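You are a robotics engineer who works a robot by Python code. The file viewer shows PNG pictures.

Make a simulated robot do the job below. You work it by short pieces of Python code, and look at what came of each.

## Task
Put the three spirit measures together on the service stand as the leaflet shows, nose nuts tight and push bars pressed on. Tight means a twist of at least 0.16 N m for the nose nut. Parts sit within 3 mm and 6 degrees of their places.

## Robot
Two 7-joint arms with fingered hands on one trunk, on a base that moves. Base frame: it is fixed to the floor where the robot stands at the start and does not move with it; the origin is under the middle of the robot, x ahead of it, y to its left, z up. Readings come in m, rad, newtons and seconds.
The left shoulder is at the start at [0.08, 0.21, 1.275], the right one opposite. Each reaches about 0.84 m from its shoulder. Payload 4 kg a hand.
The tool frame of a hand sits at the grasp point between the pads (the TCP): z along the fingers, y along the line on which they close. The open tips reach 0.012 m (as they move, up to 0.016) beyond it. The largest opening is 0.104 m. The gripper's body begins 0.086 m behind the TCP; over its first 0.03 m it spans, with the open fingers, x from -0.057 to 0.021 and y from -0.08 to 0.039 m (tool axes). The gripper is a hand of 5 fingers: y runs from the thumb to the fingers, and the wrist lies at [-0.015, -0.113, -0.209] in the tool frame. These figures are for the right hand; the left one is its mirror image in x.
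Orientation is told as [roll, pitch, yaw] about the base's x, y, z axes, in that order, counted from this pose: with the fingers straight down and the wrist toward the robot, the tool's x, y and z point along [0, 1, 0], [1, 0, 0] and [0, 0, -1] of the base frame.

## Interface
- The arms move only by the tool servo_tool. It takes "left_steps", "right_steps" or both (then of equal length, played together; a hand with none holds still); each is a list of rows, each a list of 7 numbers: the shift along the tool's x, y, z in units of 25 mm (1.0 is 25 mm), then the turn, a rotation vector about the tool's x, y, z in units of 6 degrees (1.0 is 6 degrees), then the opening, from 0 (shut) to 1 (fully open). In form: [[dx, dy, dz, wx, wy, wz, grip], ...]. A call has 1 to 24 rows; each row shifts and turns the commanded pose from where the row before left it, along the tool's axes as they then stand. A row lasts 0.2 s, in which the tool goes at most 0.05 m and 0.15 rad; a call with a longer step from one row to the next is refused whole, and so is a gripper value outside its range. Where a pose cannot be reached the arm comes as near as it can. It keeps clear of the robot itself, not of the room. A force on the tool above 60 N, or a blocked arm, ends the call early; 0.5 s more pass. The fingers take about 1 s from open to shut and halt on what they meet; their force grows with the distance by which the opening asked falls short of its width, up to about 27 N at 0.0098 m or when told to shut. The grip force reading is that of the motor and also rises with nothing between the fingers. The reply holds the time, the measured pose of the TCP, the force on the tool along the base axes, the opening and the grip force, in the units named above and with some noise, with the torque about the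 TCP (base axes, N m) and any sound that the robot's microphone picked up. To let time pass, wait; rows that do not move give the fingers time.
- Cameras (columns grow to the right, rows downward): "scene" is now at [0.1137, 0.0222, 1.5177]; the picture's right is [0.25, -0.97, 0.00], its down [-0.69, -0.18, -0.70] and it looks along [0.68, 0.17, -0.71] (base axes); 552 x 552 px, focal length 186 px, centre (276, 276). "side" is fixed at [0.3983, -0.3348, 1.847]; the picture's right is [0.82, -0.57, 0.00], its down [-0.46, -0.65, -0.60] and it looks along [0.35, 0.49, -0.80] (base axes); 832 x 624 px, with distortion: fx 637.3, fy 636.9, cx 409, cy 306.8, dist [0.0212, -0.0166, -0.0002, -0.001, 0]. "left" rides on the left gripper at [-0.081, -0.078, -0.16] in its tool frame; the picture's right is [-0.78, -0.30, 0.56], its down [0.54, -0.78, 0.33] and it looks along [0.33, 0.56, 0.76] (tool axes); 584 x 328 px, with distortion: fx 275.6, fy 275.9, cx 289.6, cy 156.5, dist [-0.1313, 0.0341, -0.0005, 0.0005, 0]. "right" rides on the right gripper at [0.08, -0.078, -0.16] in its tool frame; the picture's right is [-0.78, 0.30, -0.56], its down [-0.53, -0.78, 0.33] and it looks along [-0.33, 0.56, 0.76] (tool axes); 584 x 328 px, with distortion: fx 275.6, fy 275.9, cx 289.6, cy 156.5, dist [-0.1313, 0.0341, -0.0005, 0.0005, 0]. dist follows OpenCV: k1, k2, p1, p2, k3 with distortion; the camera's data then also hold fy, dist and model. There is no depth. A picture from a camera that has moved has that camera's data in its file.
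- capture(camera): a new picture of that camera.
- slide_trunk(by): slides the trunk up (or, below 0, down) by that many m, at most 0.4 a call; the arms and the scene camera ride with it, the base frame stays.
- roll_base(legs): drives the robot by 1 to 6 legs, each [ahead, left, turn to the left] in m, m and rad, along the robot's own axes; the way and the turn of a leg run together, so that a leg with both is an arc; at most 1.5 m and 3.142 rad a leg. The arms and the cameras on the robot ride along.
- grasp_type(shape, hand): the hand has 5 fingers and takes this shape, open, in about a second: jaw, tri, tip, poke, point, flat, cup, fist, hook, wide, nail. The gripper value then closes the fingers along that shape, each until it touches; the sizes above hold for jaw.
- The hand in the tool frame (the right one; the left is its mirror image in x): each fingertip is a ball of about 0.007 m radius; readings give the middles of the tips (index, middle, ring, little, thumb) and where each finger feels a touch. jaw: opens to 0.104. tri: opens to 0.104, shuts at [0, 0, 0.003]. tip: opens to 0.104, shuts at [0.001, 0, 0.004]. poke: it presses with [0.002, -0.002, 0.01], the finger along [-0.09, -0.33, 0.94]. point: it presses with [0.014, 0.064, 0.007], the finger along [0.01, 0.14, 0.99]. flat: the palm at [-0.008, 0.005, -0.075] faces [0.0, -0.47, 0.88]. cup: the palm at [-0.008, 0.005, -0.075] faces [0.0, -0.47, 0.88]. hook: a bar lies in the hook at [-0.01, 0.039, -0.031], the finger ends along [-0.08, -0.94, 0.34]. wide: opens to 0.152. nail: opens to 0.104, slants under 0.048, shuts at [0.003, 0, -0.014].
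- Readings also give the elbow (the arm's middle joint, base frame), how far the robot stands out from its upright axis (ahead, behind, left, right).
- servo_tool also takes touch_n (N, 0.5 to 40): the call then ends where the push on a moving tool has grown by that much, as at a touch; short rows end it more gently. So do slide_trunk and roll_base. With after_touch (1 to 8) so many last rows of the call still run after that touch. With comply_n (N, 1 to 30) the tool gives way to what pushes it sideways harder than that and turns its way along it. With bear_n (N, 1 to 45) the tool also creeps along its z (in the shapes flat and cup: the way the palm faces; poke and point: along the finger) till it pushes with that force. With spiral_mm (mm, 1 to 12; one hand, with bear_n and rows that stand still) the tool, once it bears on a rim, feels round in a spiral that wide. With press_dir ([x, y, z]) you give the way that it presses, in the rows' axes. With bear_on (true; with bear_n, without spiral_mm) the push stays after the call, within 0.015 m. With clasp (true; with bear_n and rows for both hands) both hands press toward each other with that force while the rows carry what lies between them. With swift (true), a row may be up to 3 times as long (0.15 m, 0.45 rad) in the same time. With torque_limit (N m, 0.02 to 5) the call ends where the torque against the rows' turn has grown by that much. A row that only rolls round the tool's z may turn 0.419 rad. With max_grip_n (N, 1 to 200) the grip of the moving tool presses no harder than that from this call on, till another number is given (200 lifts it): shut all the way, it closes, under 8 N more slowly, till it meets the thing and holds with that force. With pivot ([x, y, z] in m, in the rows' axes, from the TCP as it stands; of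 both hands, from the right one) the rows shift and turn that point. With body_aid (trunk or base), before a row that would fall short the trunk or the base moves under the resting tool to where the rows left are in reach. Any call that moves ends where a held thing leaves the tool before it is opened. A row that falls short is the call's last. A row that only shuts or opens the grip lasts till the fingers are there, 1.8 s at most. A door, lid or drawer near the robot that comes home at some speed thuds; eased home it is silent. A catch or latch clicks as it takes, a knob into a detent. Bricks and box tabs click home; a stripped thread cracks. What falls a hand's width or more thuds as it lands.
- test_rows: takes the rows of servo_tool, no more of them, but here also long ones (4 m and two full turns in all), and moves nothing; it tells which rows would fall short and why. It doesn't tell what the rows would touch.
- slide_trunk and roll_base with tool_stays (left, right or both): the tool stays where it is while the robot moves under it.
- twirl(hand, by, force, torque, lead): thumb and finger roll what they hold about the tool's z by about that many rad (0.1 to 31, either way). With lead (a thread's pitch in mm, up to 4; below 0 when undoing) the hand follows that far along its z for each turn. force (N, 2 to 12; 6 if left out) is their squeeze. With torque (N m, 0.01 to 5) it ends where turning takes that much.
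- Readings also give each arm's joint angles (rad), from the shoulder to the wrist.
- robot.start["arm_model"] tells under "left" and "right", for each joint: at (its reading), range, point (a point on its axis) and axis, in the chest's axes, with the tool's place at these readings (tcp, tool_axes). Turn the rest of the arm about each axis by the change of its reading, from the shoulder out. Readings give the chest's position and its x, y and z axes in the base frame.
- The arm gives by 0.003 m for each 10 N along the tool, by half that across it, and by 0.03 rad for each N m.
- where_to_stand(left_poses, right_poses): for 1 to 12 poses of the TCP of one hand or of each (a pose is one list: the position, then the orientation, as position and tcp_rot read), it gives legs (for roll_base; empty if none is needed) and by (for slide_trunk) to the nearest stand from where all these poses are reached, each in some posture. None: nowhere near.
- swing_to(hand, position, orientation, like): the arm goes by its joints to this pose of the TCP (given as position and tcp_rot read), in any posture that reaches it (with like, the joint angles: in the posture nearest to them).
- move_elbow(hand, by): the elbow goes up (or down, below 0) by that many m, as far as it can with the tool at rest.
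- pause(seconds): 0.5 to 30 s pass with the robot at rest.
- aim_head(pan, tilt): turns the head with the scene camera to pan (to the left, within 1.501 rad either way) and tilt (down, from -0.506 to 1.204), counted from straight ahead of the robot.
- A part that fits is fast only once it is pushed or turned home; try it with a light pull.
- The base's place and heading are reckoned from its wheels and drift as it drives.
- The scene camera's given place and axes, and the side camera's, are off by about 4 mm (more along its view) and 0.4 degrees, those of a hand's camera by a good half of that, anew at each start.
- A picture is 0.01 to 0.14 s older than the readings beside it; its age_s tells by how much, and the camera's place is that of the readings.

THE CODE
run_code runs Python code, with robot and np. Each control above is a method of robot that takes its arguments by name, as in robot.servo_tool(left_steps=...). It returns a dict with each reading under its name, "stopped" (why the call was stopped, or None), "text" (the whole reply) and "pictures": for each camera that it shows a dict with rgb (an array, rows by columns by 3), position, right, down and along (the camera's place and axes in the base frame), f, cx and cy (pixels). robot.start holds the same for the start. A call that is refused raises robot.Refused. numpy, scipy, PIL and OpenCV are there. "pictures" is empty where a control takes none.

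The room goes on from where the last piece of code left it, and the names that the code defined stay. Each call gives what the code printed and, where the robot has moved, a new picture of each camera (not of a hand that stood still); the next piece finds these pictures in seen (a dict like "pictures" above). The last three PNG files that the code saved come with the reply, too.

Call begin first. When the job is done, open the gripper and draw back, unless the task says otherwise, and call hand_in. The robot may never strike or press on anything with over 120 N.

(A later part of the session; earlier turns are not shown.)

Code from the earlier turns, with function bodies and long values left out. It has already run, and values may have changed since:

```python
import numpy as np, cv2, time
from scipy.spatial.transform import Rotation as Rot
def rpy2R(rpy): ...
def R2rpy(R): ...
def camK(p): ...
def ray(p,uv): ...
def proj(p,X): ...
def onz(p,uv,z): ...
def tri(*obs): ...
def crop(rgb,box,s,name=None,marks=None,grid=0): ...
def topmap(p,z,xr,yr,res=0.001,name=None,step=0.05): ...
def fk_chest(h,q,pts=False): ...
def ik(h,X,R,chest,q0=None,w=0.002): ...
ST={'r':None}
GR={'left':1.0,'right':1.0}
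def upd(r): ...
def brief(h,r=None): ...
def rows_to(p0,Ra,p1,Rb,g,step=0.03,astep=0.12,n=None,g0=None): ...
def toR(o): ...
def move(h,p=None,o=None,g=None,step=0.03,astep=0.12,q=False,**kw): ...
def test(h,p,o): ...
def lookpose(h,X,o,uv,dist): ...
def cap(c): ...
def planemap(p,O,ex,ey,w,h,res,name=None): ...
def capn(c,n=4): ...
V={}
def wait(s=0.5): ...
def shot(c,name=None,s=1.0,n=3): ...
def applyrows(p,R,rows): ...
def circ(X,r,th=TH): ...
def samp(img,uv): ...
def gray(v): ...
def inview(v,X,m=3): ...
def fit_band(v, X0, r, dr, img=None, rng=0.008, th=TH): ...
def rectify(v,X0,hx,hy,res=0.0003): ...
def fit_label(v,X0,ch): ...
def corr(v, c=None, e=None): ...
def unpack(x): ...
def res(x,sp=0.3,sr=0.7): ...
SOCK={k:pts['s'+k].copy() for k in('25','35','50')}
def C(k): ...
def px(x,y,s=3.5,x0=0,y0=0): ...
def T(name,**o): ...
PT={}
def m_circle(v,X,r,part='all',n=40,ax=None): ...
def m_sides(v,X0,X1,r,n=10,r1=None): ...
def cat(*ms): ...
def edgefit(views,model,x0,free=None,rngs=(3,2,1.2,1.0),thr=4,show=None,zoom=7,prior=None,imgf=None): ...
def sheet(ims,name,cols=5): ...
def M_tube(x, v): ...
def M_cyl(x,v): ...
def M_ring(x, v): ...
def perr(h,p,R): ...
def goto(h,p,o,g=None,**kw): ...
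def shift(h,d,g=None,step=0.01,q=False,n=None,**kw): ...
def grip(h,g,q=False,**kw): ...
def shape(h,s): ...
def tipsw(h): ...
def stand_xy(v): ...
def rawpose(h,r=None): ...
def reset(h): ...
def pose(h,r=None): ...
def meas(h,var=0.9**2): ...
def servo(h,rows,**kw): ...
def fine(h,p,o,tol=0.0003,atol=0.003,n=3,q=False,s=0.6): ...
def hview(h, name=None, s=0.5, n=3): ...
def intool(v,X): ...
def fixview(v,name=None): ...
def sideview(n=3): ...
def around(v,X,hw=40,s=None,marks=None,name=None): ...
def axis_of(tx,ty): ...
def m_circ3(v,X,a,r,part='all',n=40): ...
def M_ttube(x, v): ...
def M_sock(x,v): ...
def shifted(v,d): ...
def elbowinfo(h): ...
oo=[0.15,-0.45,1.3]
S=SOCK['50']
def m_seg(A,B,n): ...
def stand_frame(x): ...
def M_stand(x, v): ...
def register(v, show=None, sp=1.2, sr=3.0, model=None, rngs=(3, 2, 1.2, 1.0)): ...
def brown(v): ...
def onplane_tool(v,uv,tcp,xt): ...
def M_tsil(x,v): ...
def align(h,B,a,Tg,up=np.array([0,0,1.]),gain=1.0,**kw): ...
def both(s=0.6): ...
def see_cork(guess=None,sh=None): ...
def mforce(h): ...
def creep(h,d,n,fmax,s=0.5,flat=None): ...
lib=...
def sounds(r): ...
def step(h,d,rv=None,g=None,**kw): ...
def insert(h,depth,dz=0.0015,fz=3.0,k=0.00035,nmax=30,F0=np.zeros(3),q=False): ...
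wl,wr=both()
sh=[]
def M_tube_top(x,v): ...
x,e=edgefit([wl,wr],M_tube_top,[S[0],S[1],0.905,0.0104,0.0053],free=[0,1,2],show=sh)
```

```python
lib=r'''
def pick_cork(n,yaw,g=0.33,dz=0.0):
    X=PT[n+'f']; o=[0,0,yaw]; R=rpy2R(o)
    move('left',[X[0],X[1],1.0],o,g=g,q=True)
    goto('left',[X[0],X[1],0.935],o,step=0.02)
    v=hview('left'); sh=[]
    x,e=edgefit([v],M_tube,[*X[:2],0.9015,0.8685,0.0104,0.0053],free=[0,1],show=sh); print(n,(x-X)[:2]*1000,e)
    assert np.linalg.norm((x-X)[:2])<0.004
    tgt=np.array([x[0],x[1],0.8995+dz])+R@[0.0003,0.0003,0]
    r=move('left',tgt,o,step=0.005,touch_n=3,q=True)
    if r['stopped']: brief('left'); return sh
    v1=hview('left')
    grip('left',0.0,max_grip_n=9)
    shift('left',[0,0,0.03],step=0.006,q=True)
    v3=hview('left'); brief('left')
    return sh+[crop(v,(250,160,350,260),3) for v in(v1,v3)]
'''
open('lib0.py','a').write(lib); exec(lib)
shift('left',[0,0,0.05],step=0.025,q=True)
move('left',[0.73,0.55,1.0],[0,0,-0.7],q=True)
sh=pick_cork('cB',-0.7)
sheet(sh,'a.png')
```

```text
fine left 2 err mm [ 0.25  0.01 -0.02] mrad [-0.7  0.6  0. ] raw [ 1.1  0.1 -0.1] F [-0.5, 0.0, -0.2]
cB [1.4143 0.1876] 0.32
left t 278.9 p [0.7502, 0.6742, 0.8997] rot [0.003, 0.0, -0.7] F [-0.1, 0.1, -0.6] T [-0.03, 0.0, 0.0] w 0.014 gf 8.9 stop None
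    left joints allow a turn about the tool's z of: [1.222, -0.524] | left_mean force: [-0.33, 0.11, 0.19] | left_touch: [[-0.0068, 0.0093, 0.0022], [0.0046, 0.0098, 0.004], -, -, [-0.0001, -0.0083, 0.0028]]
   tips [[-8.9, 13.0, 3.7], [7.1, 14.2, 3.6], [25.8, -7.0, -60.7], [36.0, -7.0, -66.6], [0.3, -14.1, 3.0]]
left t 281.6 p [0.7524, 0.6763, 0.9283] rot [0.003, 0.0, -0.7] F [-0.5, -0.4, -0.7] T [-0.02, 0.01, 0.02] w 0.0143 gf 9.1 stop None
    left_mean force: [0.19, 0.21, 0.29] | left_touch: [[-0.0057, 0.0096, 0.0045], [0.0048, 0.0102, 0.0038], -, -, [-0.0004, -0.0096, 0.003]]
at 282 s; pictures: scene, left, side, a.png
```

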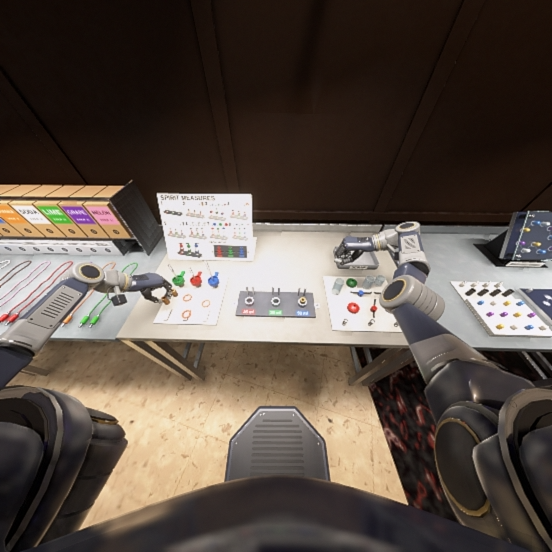

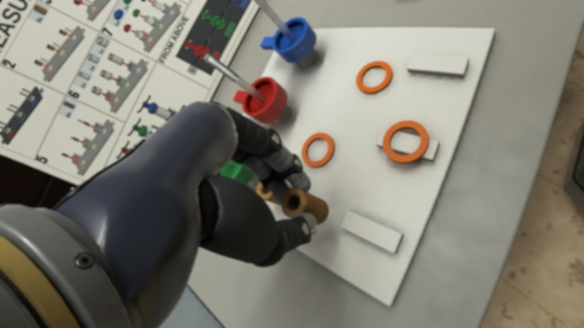

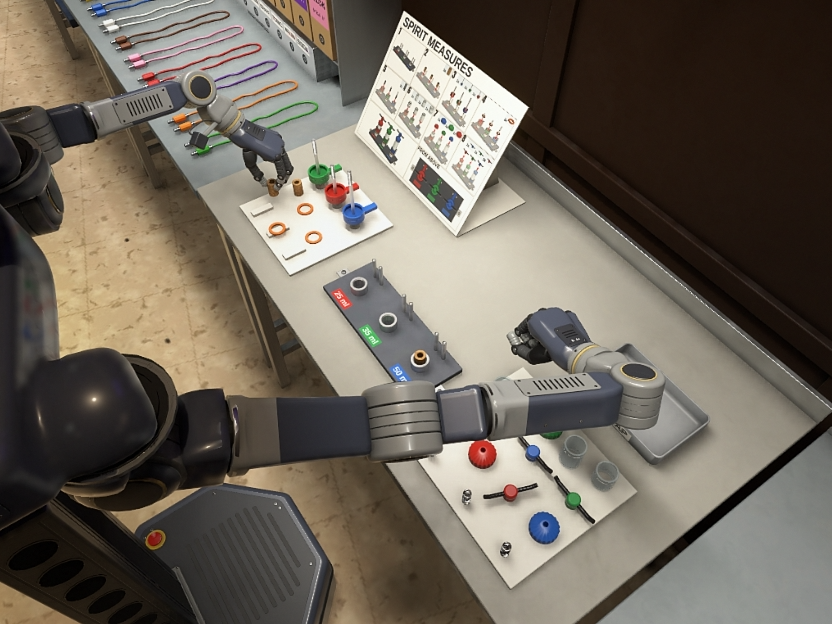

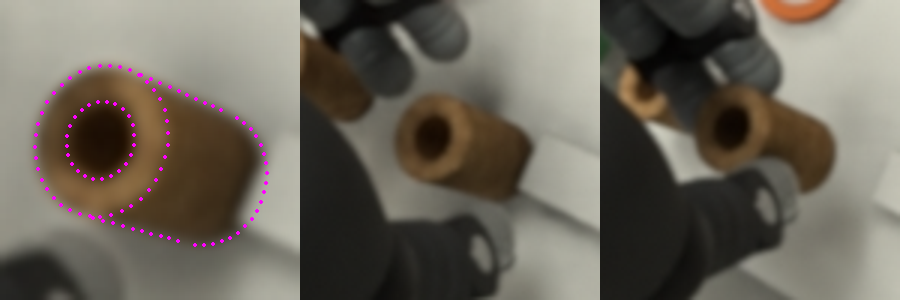

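```python
lib=r'''
def see_cork(guess=None,sh=None,tilt=None):
    wl,wr=both(); p,R=pose('left')
    b=p+R@[0,0,0.030] if guess is None else guess; a=-R[:,2] if tilt is None else tilt
    x,e=edgefit([wl,wr],M_tsil,[*b,a[0]/10,a[1]/10,0.0335,0.0104,0.0053],free=[0,1,2,3,4] if tilt is None else [0,1,2],show=sh,imgf=brown,rngs=(5,3,2,1.2),thr=10)
    print('cork',x[:3],'tilt deg',np.degrees(x[3:5]*10).round(1),e,'reg',wl['reg'],wr['reg'])
    return x[:3],axis_of(x[3]*10,x[4]*10)
def Rz(a): return Rot.from_rotvec([0,0,a]).as_matrix()
def cork_over(k,sh):
    S=SOCK[k]
    move('left',[S[0],S[1],0.99],[0,0,-0.2],q=True)
    goto('left',[S[0],S[1],0.94],[0,0,-0.2],step=0.015)
    B,a=see_cork(sh=sh); Tg=S+[0,0,0.016]
    align('left',B,a,Tg)
    p,R=pose('left'); move('left',Tg+Rz(-0.75)@(p-Tg)-[0,0,0.008],Rz(-0.75)@R,q=True); Tg=S+[0,0,0.008]
    for i in range(3):
        B,a=see_cork(Tg,sh=sh,tilt=np.array([0,0,1.])); print((B-Tg)*1000)
        Tg=S+[0,0,0.004]; shift('left',Tg-B,q=True)
        if i and np.linalg.norm((B-Tg)[:2])<0.0005: break
'''
open('lib0.py','a').write(lib); exec(lib)
shift('left',[-0.015,0,0.06],step=0.025,q=True)
goto('right',[0.87,0.256-0.14,1.0],oo)
move('left',[0.73,0.52,1.0],[0,0,-0.4],q=True)
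sh=[]; cork_over('35',sh); sheet(sh,'a.png',cols=4)
print(insert('left',0.021,dz=0.0015,fz=2.0))
```

```text
fine right 2 err mm [ 0.14 -0.24  0.02] mrad [-0.6  0.7 -0.5] raw [ 0.7 -1.2  0.1] F [0.7, -0.2, -0.6]
fine left 2 err mm [ 0.27 -0.06  0.07] mrad [ 0.1 -1.9  0.2] raw [ 1.1 -0.2  0.3] F [-0.6, -0.7, -0.4]
cork [0.7647 0.2557 0.9084] tilt deg [ 2.3 -0.9] 0.56 reg (array([-1. , -0.5,  0.9,  2.8, -1.7,  1. ]), 0.19) (array([-0. , -1.7,  0.6,  4.9,  0.3,  2.4]), 0.36)
cork [0.7664 0.2554 0.8986] tilt deg [0. 0.] 0.41 reg (array([-0.2, -0.2,  0.6, -6.4, -3.6,  1.7]), 0.26) (array([ 0. , -1.3,  0.6,  1.3,  1. ,  2.1]), 0.33)
[ 0.3483 -0.7786 -0.3889]
cork [0.766  0.2565 0.8949] tilt deg [0. 0.] 0.43 reg (array([-0.2, -0.1,  0.5, -3.9, -5. ,  0.9]), 0.26) (array([-0. , -1.4,  0.6,  4.1, -0. ,  2.5]), 0.37)
[-0.0019  0.3347 -0.0792]
0 done 0.0 z 0.9275 F [ 0.1  0.5 -0.1]
1 done 1.5 z 0.9261 F [-0.1  0.2 -0.1]
2 done 3.0 z 0.9250 F [ 0.3 -0.1 -0.3]
3 done 4.5 z 0.9230 F [-0.2  0.3  0.2]
4 done 6.0 z 0.9224 F [-0.3  0.6  1.4]
5 done 7.5 z 0.9202 F [-0.4  1.   2.8]
6 done 7.5 z 0.9198 F [-0.3  0.8  3. ]
7 done 7.5 z 0.9198 F [-0.3  1.   2.8]
('force', 0.0075)
at 306 s; pictures: scene, right, left, side, a.png
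```

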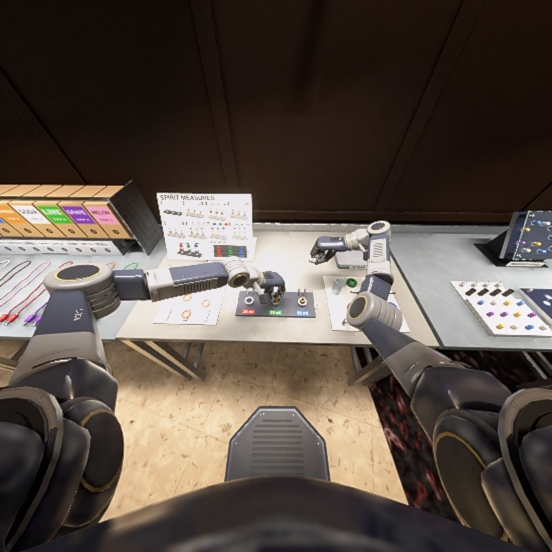

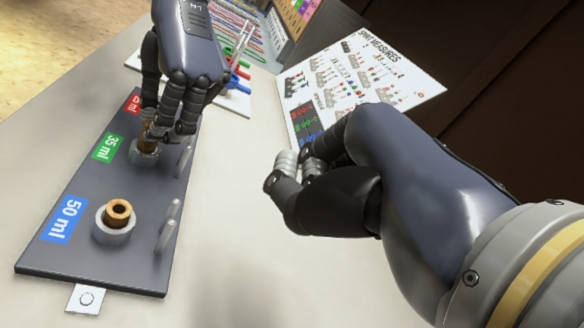

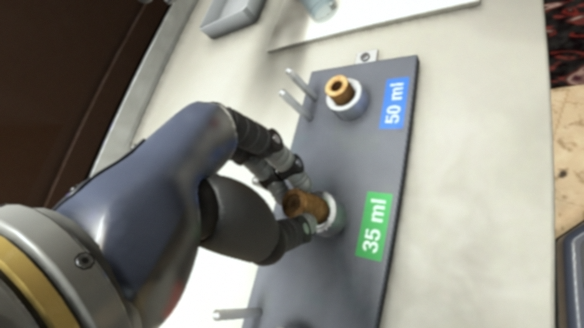

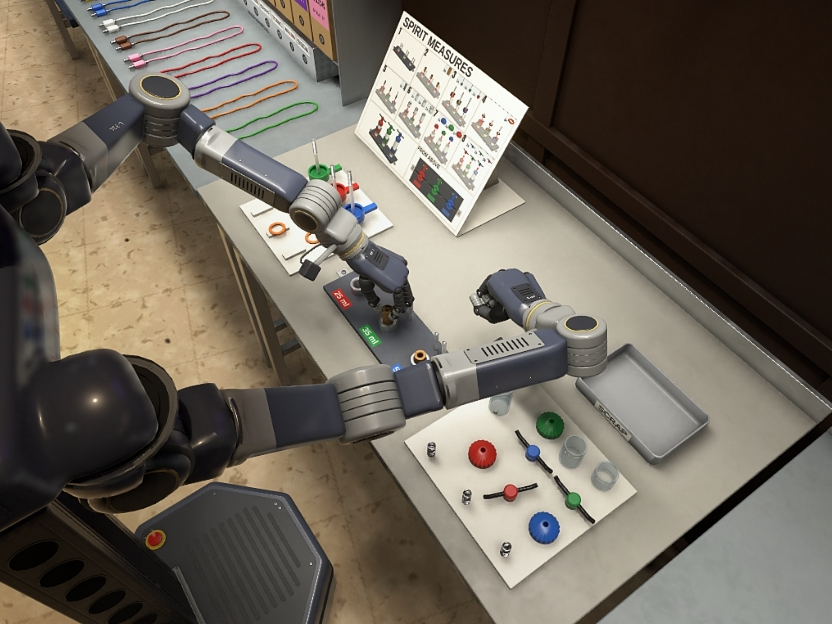

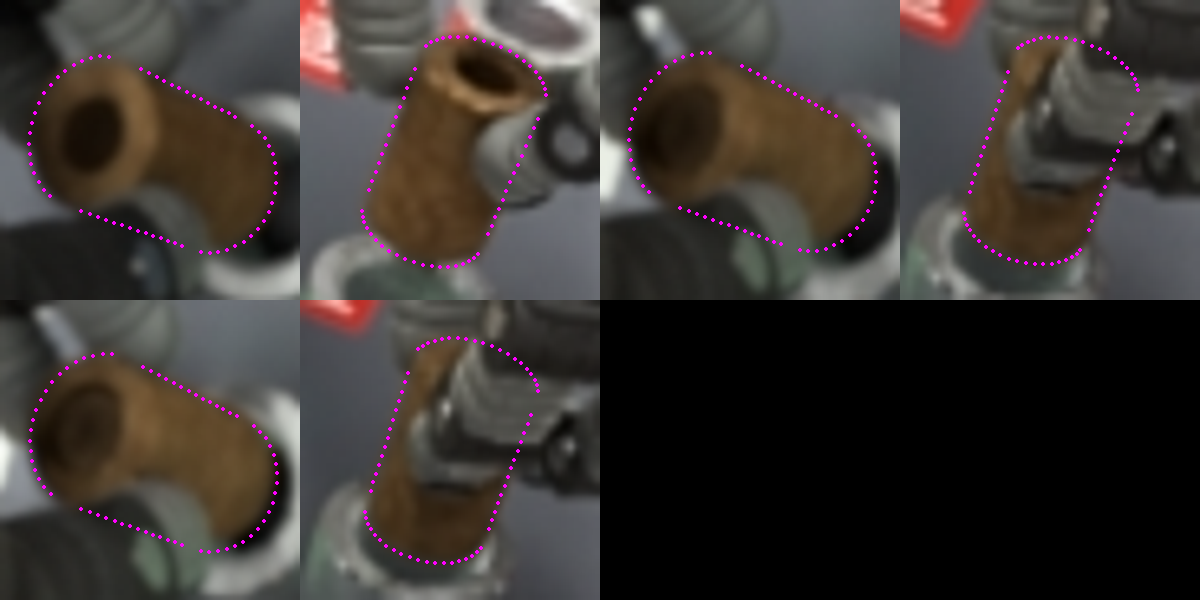

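```python
step('left',[0,0,0.0025]); wait(0.5); print(mforce('left'))
step('left',[-0.0002,0.0005,0])
print(insert('left',0.018,dz=0.0015,fz=2.0))
```

```text
[-0.1   0.34 -0.11]
0 done 0.0 z 0.9222 F [ 0.5 -0.3  0.2]
1 done 1.5 z 0.9204 F [ 0.1 -0.3  0.3]
2 done 3.0 z 0.9184 F [ 0.2 -0.1 -0.1]
3 done 4.5 z 0.9171 F [ 0.2  0.1 -0.3]
4 done 6.0 z 0.9172 F [-0.6 -0.1 -0.2]
5 done 7.5 z 0.9164 F [ 0.2 -0.2  0.2]
6 done 9.0 z 0.9125 F [ 0.4 -0.2  0.2]
7 done 10.5 z 0.9098 F [ 0.5 -0.6  0.2]
8 done 12.0 z 0.9096 F [-0.3 -0.4 -0.1]
9 done 13.5 z 0.9090 F [0.2 0.3 0.2]
10 done 15.0 z 0.9058 F [ 0.2  0.4 -0.1]
11 done 16.5 z 0.9061 F [ 1.4 -0.9  0.6]
12 done 18.0 z 0.9033 F [-0.2  0.2  0.4]
('depth', 0.018)
at 320 s; pictures: scene, left, side
```

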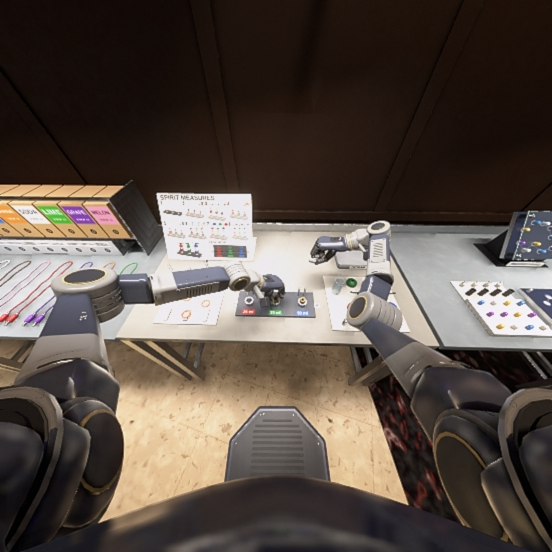

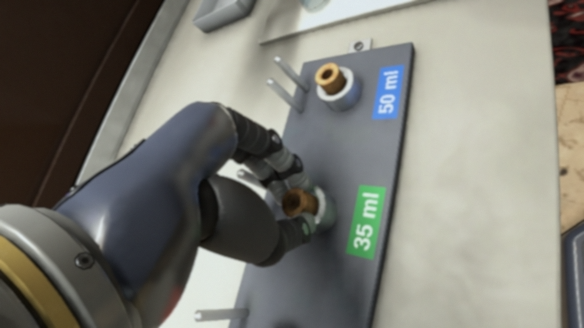

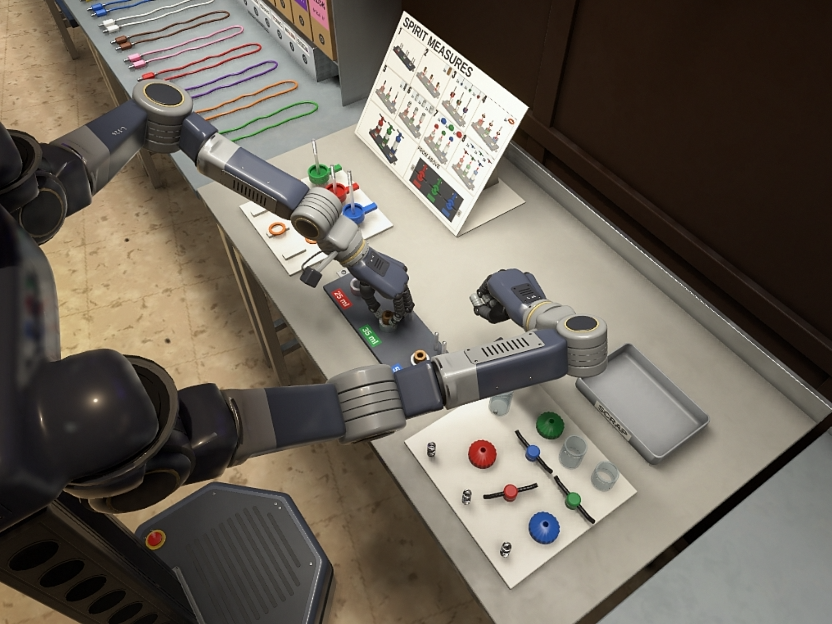

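```python
lib=r'''
def insert(h,depth,dz=0.0015,fz=2.0,k=0.00035,nmax=40,F0=np.zeros(3),q=False,retry_until=0.0,maxretry=4):
    done=0; high=0; tries=0
    for i in range(nmax):
        wait(0.5); F=mforce(h)-F0
        if not q: print(i,'done %.1f'%(done*1000),'z %.4f'%rawpose(h)[0][2],'F',F.round(1))
        fl=np.linalg.norm(F[:2])
        lat=F[:2]*k*(fl>0.55); lat*=min(1,0.0008/max(1e-9,np.linalg.norm(lat)))
        if F[2]>fz:
            if done<retry_until and fl>0.5 and tries<maxretry:
                tries+=1; step(h,[0,0,0.003]); done-=0.003; step(h,[*(F[:2]/fl*0.0008),0]); continue
            high+=1
            if high>=2 or fl<0.8: return 'force',done
            d=0
        else:
            high=0
            if done>=depth-1e-6: return 'depth',done
            d=min(dz,depth-done)
        r=step(h,[lat[0],lat[1],-d]); done+=d
        if r['stopped']: print(r['stopped']); return 'stopped',done
    return 'n',done
def M_tube_top(x,v):
    t=np.array([x[0],x[1],x[2]]);b=np.array([x[0],x[1],0.893])
    return cat(m_circle(v,t,x[3]),m_circle(v,t,x[4],n=24),m_sides(v,b,t,x[3],n=6))
def cork_release(k):
    S=SOCK[k]
    step('left',[0,0,0.001]); grip('left',0.27,q=True)
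    shift('left',[0,0,0.045],step=0.01,q=True)
    wl,wr=both(); sh=[]
    x,e=edgefit([wl,wr],M_tube_top,[S[0],S[1],0.905,0.0104,0.0053],free=[0,1,2],show=sh); print('cork top',x[:3],(x[:2]-S[:2])*1000,e)
    return sh
'''
open('lib0.py','a').write(lib); exec(lib)
print(insert('left',0.004,dz=0.001,fz=1.8))
sh=cork_release('35'); sheet(sh,'a.png')
shift('left',[0,0,0.06],step=0.025,q=True)
move('left',[0.72,0.55,1.03],[0,0,0.0],q=True)
move('left',[0.74,0.68,1.03],[0,0,0.6],q=True); elbowinfo('left')
test('left',[0.8073,0.6766,0.90],[0,0,1.05])
```

```text
0 done 0.0 z 0.9034 F [-0.4 -0.4  0.2]
1 done 1.0 z 0.9030 F [-0.2  0.   1.2]
2 done 2.0 z 0.9028 F [0.3 0.  3.1]
('force', 0.002)
cork top [0.7657 0.2565 0.9049] [-0.3702  0.3511] 0.32
left elbow [0.367, 0.7551, 1.3027] q [1.36, 1.658, -1.759, 1.754, 1.014, -1.059, 1.203]
every row is in reach
left fingertips at the last pose, as now bent (base frame): [[0.825, 0.691, 0.897], [0.81, 0.7, 0.898], [0.782, 0.683, 0.957], [0.771, 0.687, 0.963], [0.796, 0.658, 0.898]]
at 332 s; pictures: scene, left, side, a.png
```

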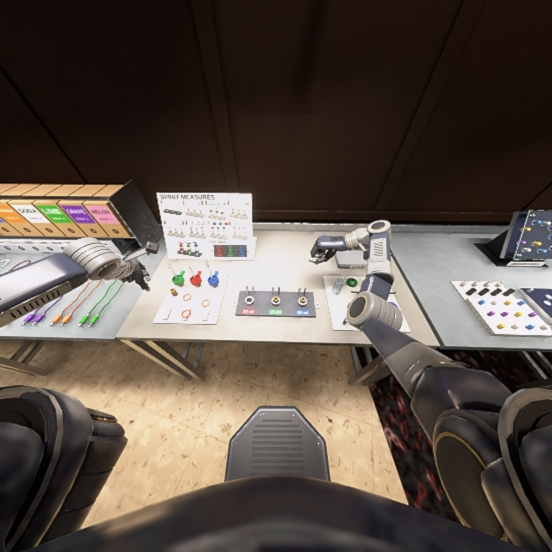

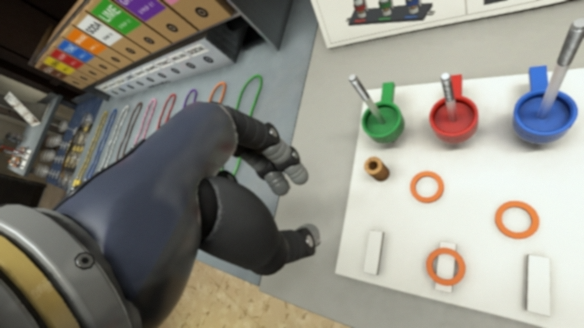

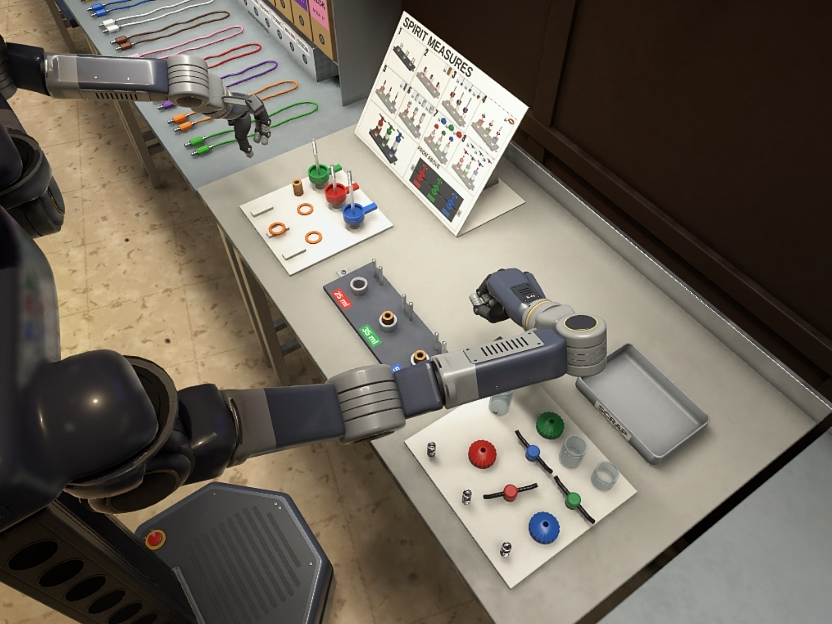

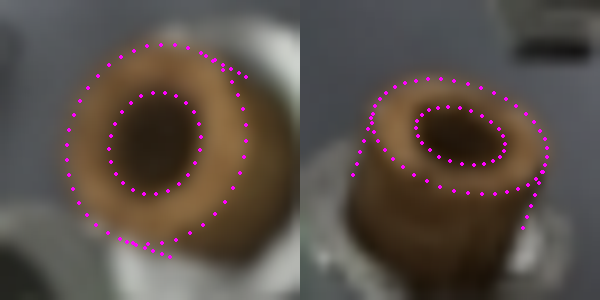

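```python
move('left',[0.76,0.68,1.02],[0,0,1.05],q=True)
X=PT['cAf']
move('left',[X[0],X[1],1.0],[0,0,1.05],g=0.31,q=True)
r=move('left',[X[0],X[1],0.94],[0,0,1.05],step=0.01,touch_n=3); elbowinfo('left')
vs_=sideview(); crop(vs_,(230,60,400,230),5,'a.png')
```

```text
left t 338.7 p [0.8059, 0.6775, 0.9409] rot [-0.002, -0.002, 1.049] F [0.3, 0.6, 0.1] T [-0.05, -0.01, 0.03] w 0.0317 gf 0.0 stop None
    left joints allow a turn about the tool's z of: [0.873, -1.396]
left elbow [0.4778, 0.7167, 1.247] q [0.969, 1.456, -1.876, 1.346, 0.836, -1.239, 1.679]
at 339 s; pictures: scene, left, side, a.png
```

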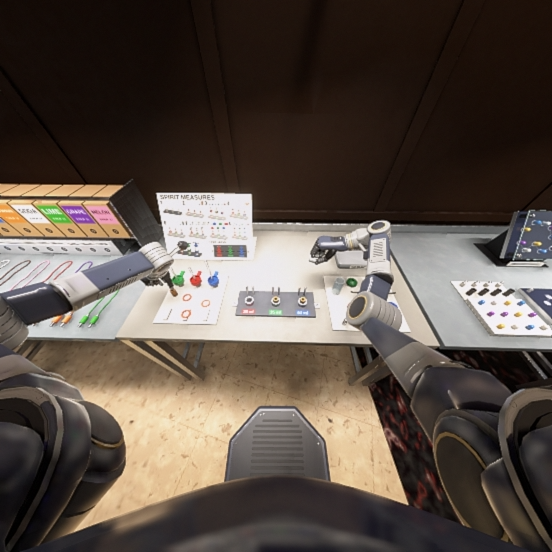

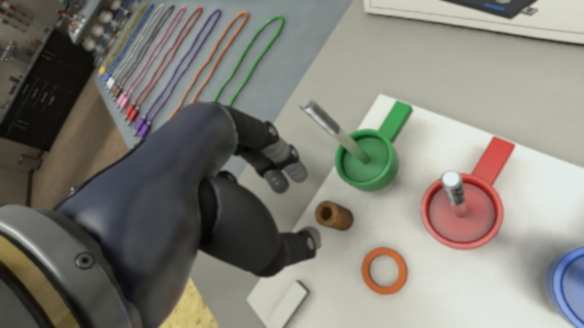

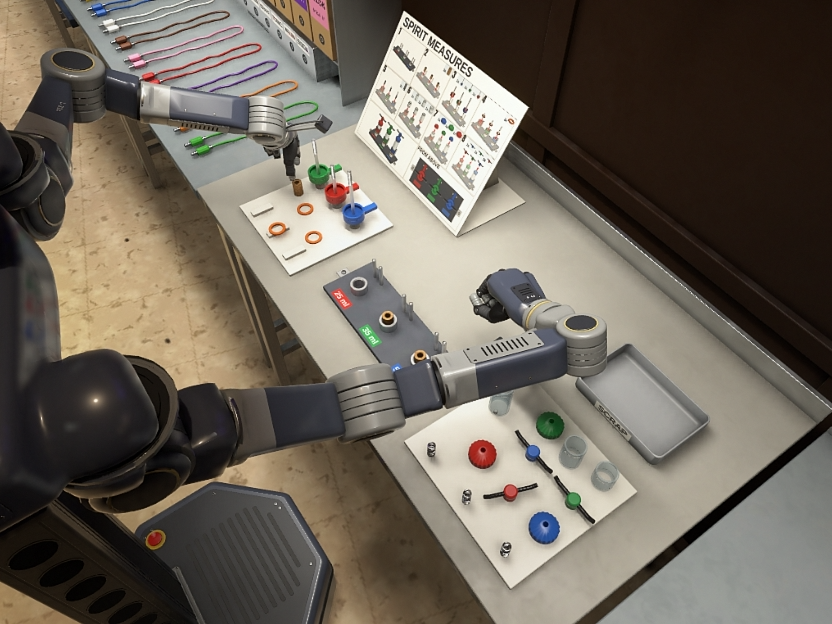

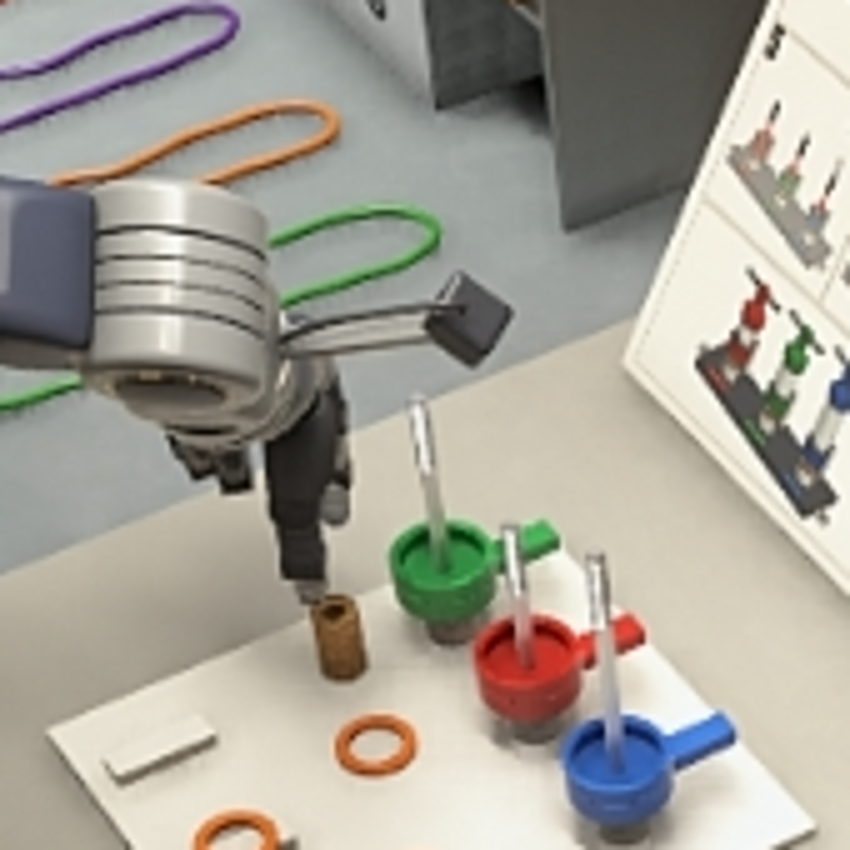

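```python
V['l_b1']=hview('left')
o=[0,0,1.05];R=rpy2R(o); v=V['l_b1']; sh=[]
x,e=edgefit([v],M_tube,[*X[:2],0.9015,0.8685,0.0104,0.0053],free=[0,1],show=sh); print((x-X)[:2]*1000,e)
tgt=np.array([x[0],x[1],0.8995])+R@[0.0003,0.0003,0]
r=move('left',tgt,o,step=0.005,touch_n=3)
assert not r['stopped']
v1=hview('left')
grip('left',0.0,max_grip_n=9)
shift('left',[0,0,0.03],step=0.006,q=True)
v3=hview('left')
sheet(sh+[crop(v,(250,160,350,260),3) for v in(v1,v3)],'a.png')
move('left',[0.76,0.68,1.0],o,q=True)
move('left',[0.72,0.60,1.02],[0,0,0.2])
```

```text
[ 2.3614 -3.0973] 0.33
left t 341.4 p [0.8093, 0.6759, 0.8983] rot [-0.002, -0.002, 1.049] F [0.5, 0.3, -0.9] T [0.0, 0.02, 0.01] w 0.0317 gf 0.1 stop None
    left joints allow a turn about the tool's z of: [0.873, -1.396]
left t 343.6 p [0.8091, 0.6759, 0.8986] rot [-0.002, -0.002, 1.049] F [-0.2, -0.7, 0.5] T [0.06, 0.01, 0.02] w 0.0138 gf 6.9 stop None
    left joints allow a turn about the tool's z of: [0.873, -1.396] | left_mean force: [-0.07, 0.11, 0.09] | left_touch: [[-0.0058, 0.0087, 0.004], [0.0066, 0.0112, 0.0044], -, -, [0.0021, -0.0081, 0.0029]]
   tips [[-8.9, 12.7, 4.1], [8.1, 15.8, 3.6], [25.0, -7.1, -61.5], [36.2, -7.7, -66.9], [-0.2, -13.0, 3.0]]
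left t 348.8 p [0.72, 0.6001, 1.0206] rot [0.003, 0.003, 0.198] F [-0.1, 0.1, 0.8] T [-0.02, 0.01, -0.02] w 0.0133 gf 8.8 stop None
    left joints allow a turn about the tool's z of: [0.349, -2.443] | left_touch: [[-0.0051, 0.008, 0.0044], [0.0081, 0.0107, 0.003], -, -, [0.0024, -0.0079, 0.003]]
at 349 s; pictures: scene, left, side, a.png
```

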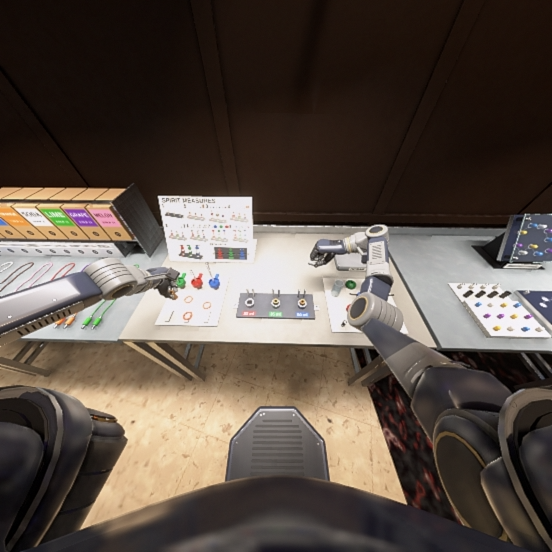

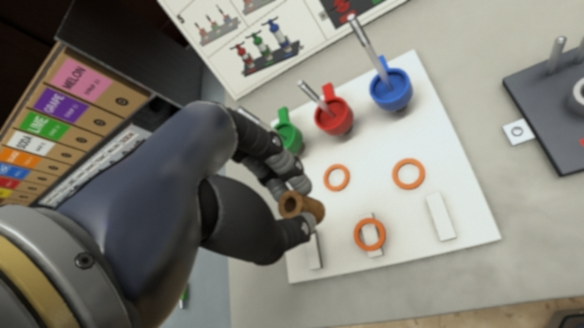

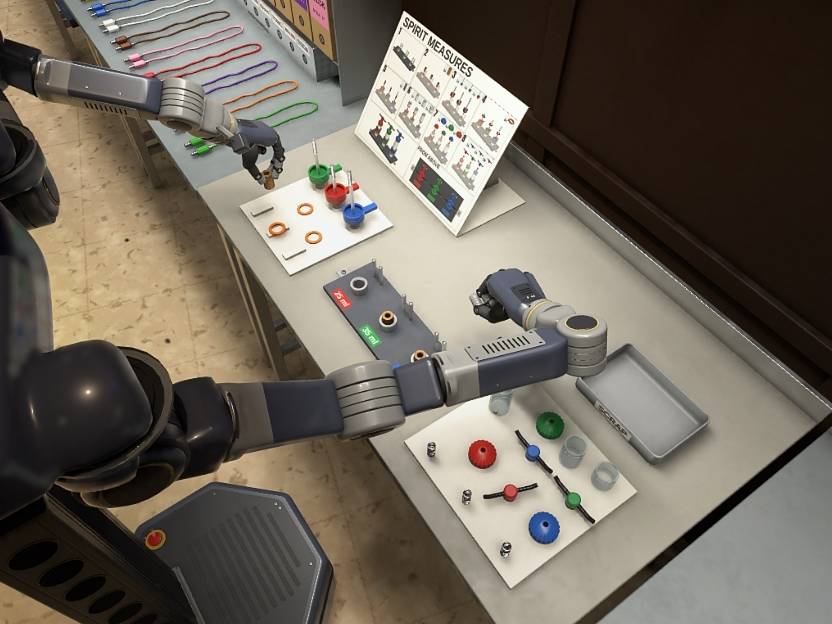

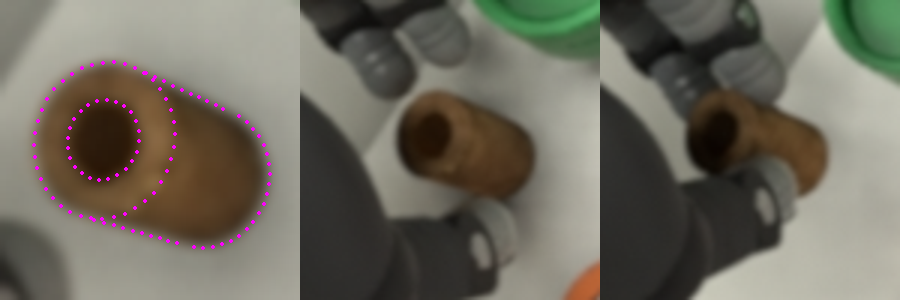

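```python
print(ST['r']['chest position']); elbowinfo('left'); reset('right')
goto('right',[0.87,0.361-0.15,1.0],oo); elbowinfo('right')
move('left',[0.73,0.48,1.0],[0,0,-0.2],q=True); elbowinfo('left')
sh=[]; cork_over('25',sh)
shift('left',[-0.0002,0.0006,0],q=True)
res=insert('left',0.027,dz=0.0015,fz=2.0,retry_until=0.012); print(res)
if res[1]>0.02: sh+=cork_release('25')
sheet(sh,'a.png',cols=4)
```

```text
[0.2506, 0.2475, 1.2899]
left elbow [0.3641, 0.7563, 1.3208] q [1.365, 1.648, -1.861, 1.909, 0.977, -0.846, 1.019]
fine right 2 err mm [ 0.17 -0.08 -0.04] mrad [ 0.3  0.4 -0.5] raw [ 0.9 -0.4 -0.2] F [0.5, 0.5, -0.2]
right elbow [0.568, 0.0701, 1.1072] q [-0.101, 1.0, 0.456, 0.674, 0.728, -1.623, -1.398]
left elbow [0.4349, 0.7387, 1.2942] q [1.131, 1.604, -1.876, 1.936, 0.981, -0.789, 0.88]
fine left 1 err mm [-0.11  0.16 -0.03] mrad [-0.1 -0.5 -0. ] raw [-0.4  0.6 -0.1] F [-0.6, -0.4, -0.4]
cork [0.7694 0.3652 0.9077] tilt deg [ 1.1 -2.3] 0.54 reg (array([-1.1,  0.1,  0.7,  0.7, -6.9,  1.3]), 0.25) (array([ 0.3, -0.4, -0.5,  0.7,  1.1,  1.1]), 0.33)
cork [0.7669 0.3626 0.9009] tilt deg [0. 0.] 0.45 reg (array([ -0.8,   0.7,   0.4,  -4.1, -13.5,  -0.9]), 0.38) (array([ 0.3, -0.2, -0.4, -0.1,  0.8,  0.9]), 0.34)
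[-1.3698  1.4192  1.9456]
cork [0.7681 0.3605 0.8947] tilt deg [0. 0.] 0.39 reg (array([ -0.7,   0.4,   0.5,  -3.5, -10.8,  -0.2]), 0.36) (array([ 0.4, -0.2, -0.6, -0.6,  1.6,  1. ]), 0.35)
[-0.177  -0.6408 -0.2471]
cork [0.7678 0.3605 0.8948] tilt deg [0. 0.] 0.39 reg (array([ -0.8,  -0. ,   0.2,  -3.4, -10.6,  -0.6]), 0.34) (array([ 0.3, -0.2, -0.4, -0.4,  1. ,  1.1]), 0.36)
[-0.5442 -0.6722 -0.1619]
0 done 0.0 z 0.9269 F [-0.1  0.2 -0.1]
1 done 1.5 z 0.9255 F [0.1 0.2 0.6]
2 done 3.0 z 0.9243 F [-0.1  0.1  0.2]
3 done 4.5 z 0.9219 F [-0.3 -0.1  0.2]
4 done 6.0 z 0.9215 F [-0.4 -0.   0.5]
5 done 7.5 z 0.9200 F [-1.1  0.8  1.8]
6 done 9.0 z 0.9186 F [-0.3  0.3  0.2]
7 done 10.5 z 0.9174 F [-0.3  0.5  0.1]
8 done 12.0 z 0.9152 F [-0.2 -0.1  0. ]
9 done 13.5 z 0.9144 F [ 0.2 -0.1  0.3]
10 done 15.0 z 0.9126 F [-0.1 -0.2  0.3]
11 done 16.5 z 0.9112 F [-0.   0.4  0. ]
12 done 18.0 z 0.9080 F [ 0.3 -0.1 -0. ]
13 done 19.5 z 0.9076 F [ 0.2 -0.3  0.2]
14 done 21.0 z 0.9048 F [ 0.4 -0.1  0.1]
15 done 22.5 z 0.9052 F [ 0.  -0.2  0.1]
16 done 24.0 z 0.9039 F [ 0.1 -0.2  2.2]
('force', 0.024000000000000004)
cork top [0.7681 0.3615 0.9048] [-0.2415  0.3241] 0.32
at 386 s; pictures: scene, right, left, side, a.png
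```

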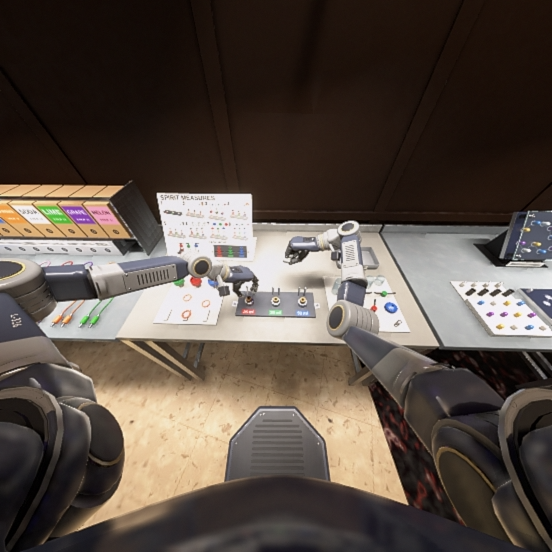

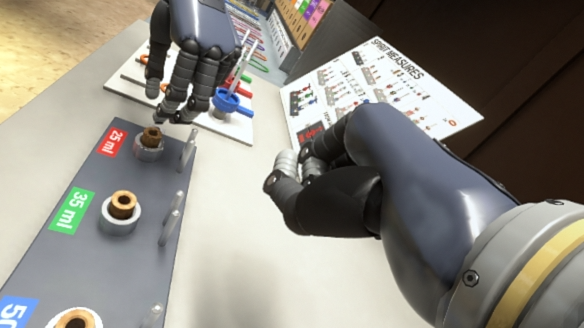

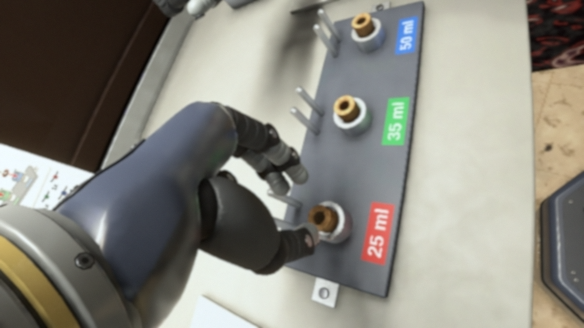

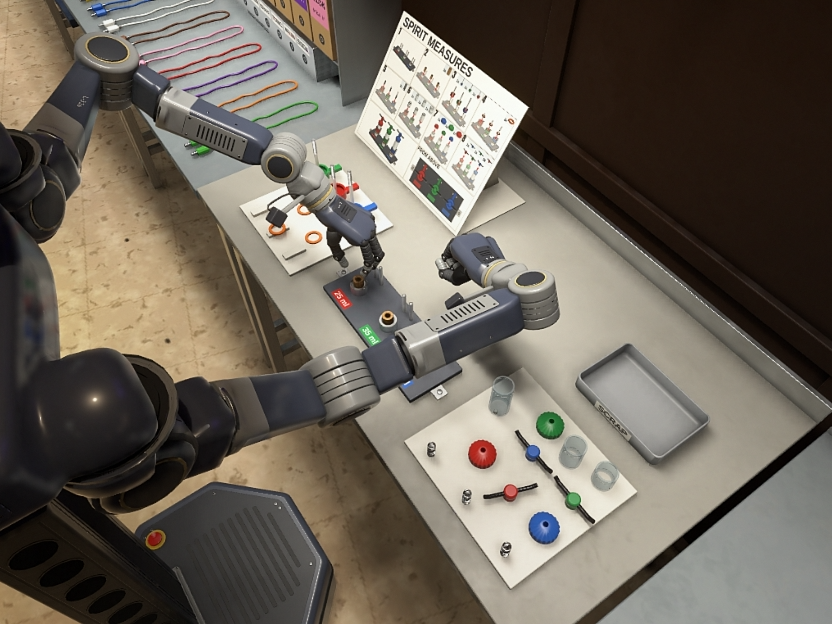

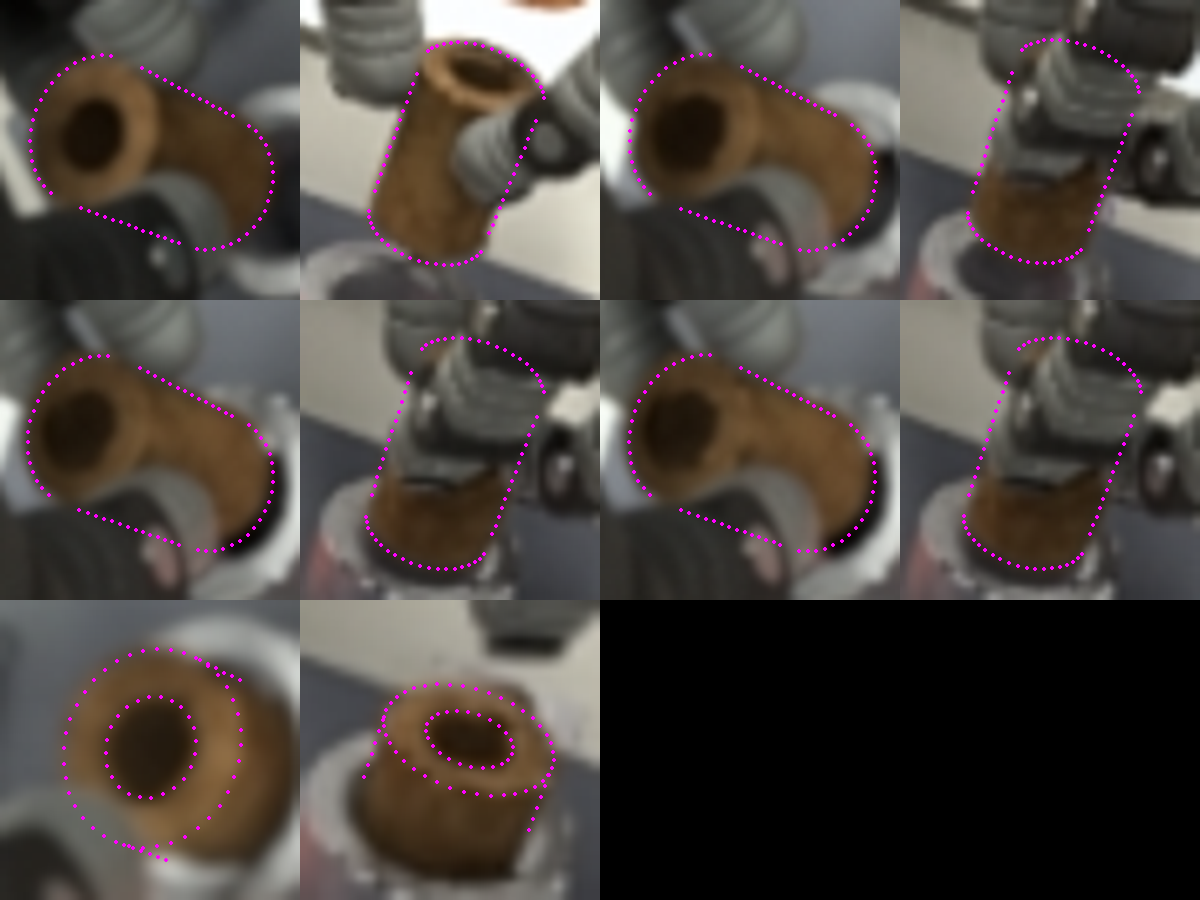

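```python
lib=r'''
def lean(h,psi,lam):
    R=rpy2R([0,0,psi]); s=-1 if h=='left' else 1
    return R@Rot.from_rotvec([0,s*lam,0]).as_matrix()
def M_body(x,v,stem=True,tab=True):
    # rim centre xyz, tilt/10 x2, yaw/10, stem length, tab len, tab half width, tab top below rim, tab thickness
    c=np.array(x[:3]);a=axis_of(x[3]*10,x[4]*10); b=c-a*0.019
    ms=[m_circ3(v,c,a,0.0226),m_sides(v,b,c,0.0226,n=4),m_circ3(v,b,a,0.0226,'front')]
    if stem: ms.append(m_sides(v,c+a*0.005,c+a*x[6],0.0036,n=20))
    if tab:
        u=np.array([np.cos(x[5]*10),np.sin(x[5]*10),0]);u-=a*(u@a);u/=np.linalg.norm(u);w=np.cross(a,u); cam=np.array(v['position'])
        for sg in(1,-1):
            z=x[9]+(x[10] if (cam-c)@w*sg>x[8] else 0)
            ms.append(m_seg(c-a*z+u*0.028+sg*w*x[8],c-a*z+u*x[7]+sg*w*x[8],8))
        z=x[9]+(x[10] if (cam-c)@u>x[7] else 0)
        ms.append(m_seg(c-a*z+u*x[7]+w*x[8],c-a*z+u*x[7]-w*x[8],4))
    return cat(*ms)
'''
open('lib0.py','a').write(lib); exec(lib)
sh=[];BODY={}
for n,ks,Ls in (('g',['r2','r3','r4','r5'],0.085),('r',['r2','r4','r5'],0.069),('b',['r2','r4','r5'],0.108)):
    X=PT[n+'f']; x,e=edgefit([C(k) for k in ks],M_body,[X[0],X[1],0.912,0,0,0,Ls,0.055,0.007,0.006,0.006],free=[0,1,2,3,4,5,7,8,9,10],show=sh,rngs=(4,3,2,1.2,1)); print(n,x,e); BODY[n]=x
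sheet(sh,'a.png')
ch=np.array(ST['r']['chest position'])
for P in ([0.859,0.67,0.905],[0.856,0.52,0.905],[0.768,0.361,0.915],[0.766,0.256,0.915],[0.764,0.151,0.915],[0.764,0.151,1.0]):
    q,e,a=ik('left',np.array(P),lean('left',0.95,0.48),ch,q0=ST['r']['left_joint angles']); print(P,q.round(2),round(e*1000,1),round(a,3),fk_chest('left',q,True)[2][3]+ch)
print(lean('left',0.95,0.48))
```

```text
g [ 0.8594  0.6698  0.9118  0.0004 -0.0007 -0.0021  0.085   0.0548  0.0067  0.0107  0.0075] 0.32
r [ 0.8578  0.5952  0.9119 -0.0004 -0.0004 -0.0022  0.069   0.0541  0.0063  0.0108  0.0085] 0.31
b [ 0.8564  0.5202  0.9119  0.0003  0.0002 -0.0023  0.108   0.0544  0.0066  0.0105  0.0081] 0.27
[0.859, 0.67, 0.905] [ 0.01  0.6   0.73  1.26 -0.13 -0.98  0.35] 0.0 0.0 [0.4848 0.4451 1.0208]
[0.856, 0.52, 0.905] [ 0.78  1.55 -2.55  1.43  2.84  0.52  0.3 ] 18.7 0.337 [0.5315 0.6769 1.2868]
[0.768, 0.361, 0.915] [-1.1   0.25  0.81  1.72  2.49  1.25 -1.78] 0.0 0.0 [0.3413 0.398  0.9818]
[0.766, 0.256, 0.915] [-1.26  0.44  0.79  1.52  2.25  1.29 -1.58] 0.0 0.0 [0.3493 0.3426 0.9991]
[0.764, 0.151, 0.915] [-1.36  0.72  0.87  1.19  1.96  1.24 -1.4 ] 0.0 0.0 [0.3521 0.2707 1.0417]
[0.764, 0.151, 1.0] [-1.28  0.79  0.69  1.33 -1.13 -1.45  1.59] 0.0 0.0 [0.372  0.26   1.0538]
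[[-0.7215  0.5817  0.3756]
 [ 0.5159  0.8134 -0.2686]
 [-0.4618  0.     -0.887 ]]
at 386 s; pictures: a.png
```

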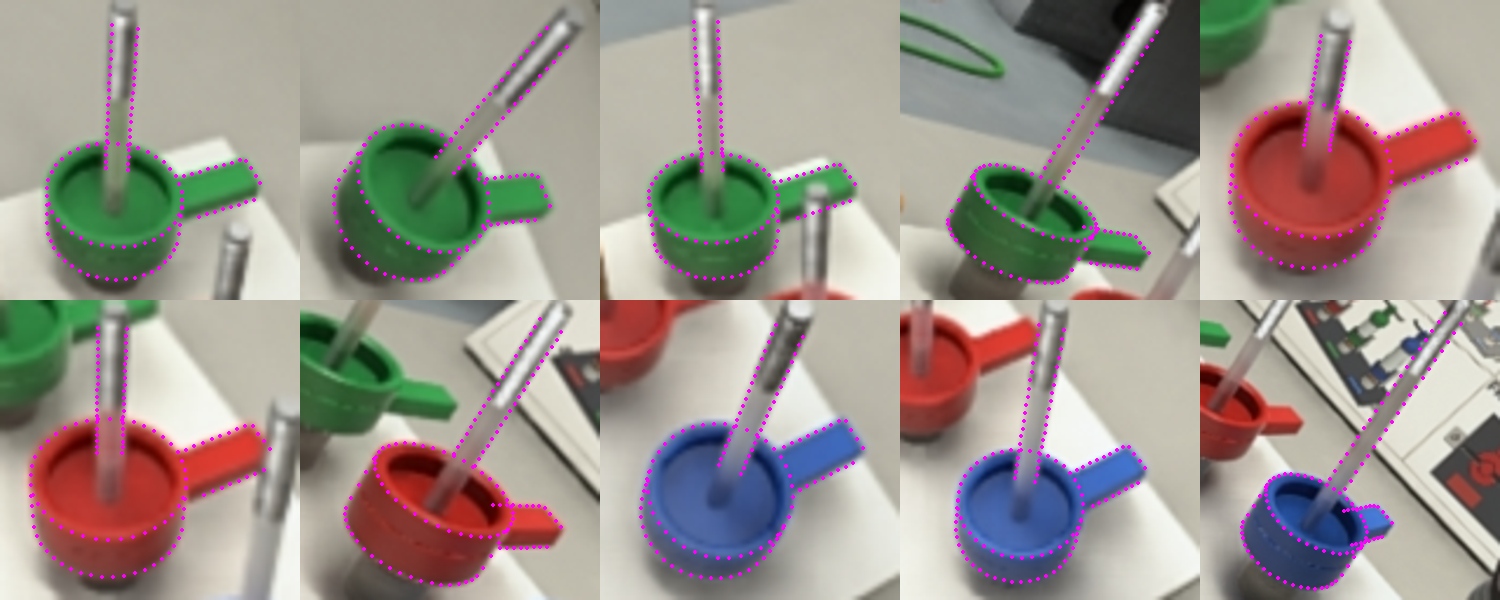

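```python
lib=r'''
def testpath(h,wps,n=4):
    p,R=pose(h); rows=[]
    for P,o in wps:
        rows+=rows_to(p,R,np.array(P,float),toR(o),GR[h],n=n); p,R=np.array(P,float),toR(o)
    print(robot.test_rows(**{h+'_steps':rows})['text'].split('\n')[0])
'''
open('lib0.py','a').write(lib); exec(lib)
move('left',[0.72,0.45,1.05],[0,0,-0.2],q=True)
move('right',[0.87,0.256-0.16,1.01],oo,q=True)
elbowinfo('left')
for psi in (0.95,0.8):
    RL=lean('left',psi,0.48)
    testpath('left',[([0.78,0.66,1.03],RL),([0.859,0.67,0.905],RL),([0.859,0.67,1.0],RL),([0.72,0.6,1.05],RL),([0.766,0.256,1.0],RL),([0.764,0.151,0.915],RL)])
```

```text
left elbow [0.4332, 0.7309, 1.2048] q [1.115, 1.325, -1.492, 2.026, 0.965, -1.239, 0.717]
every row is in reach
every row is in reach
at 390 s; pictures: scene, right, left, side
```

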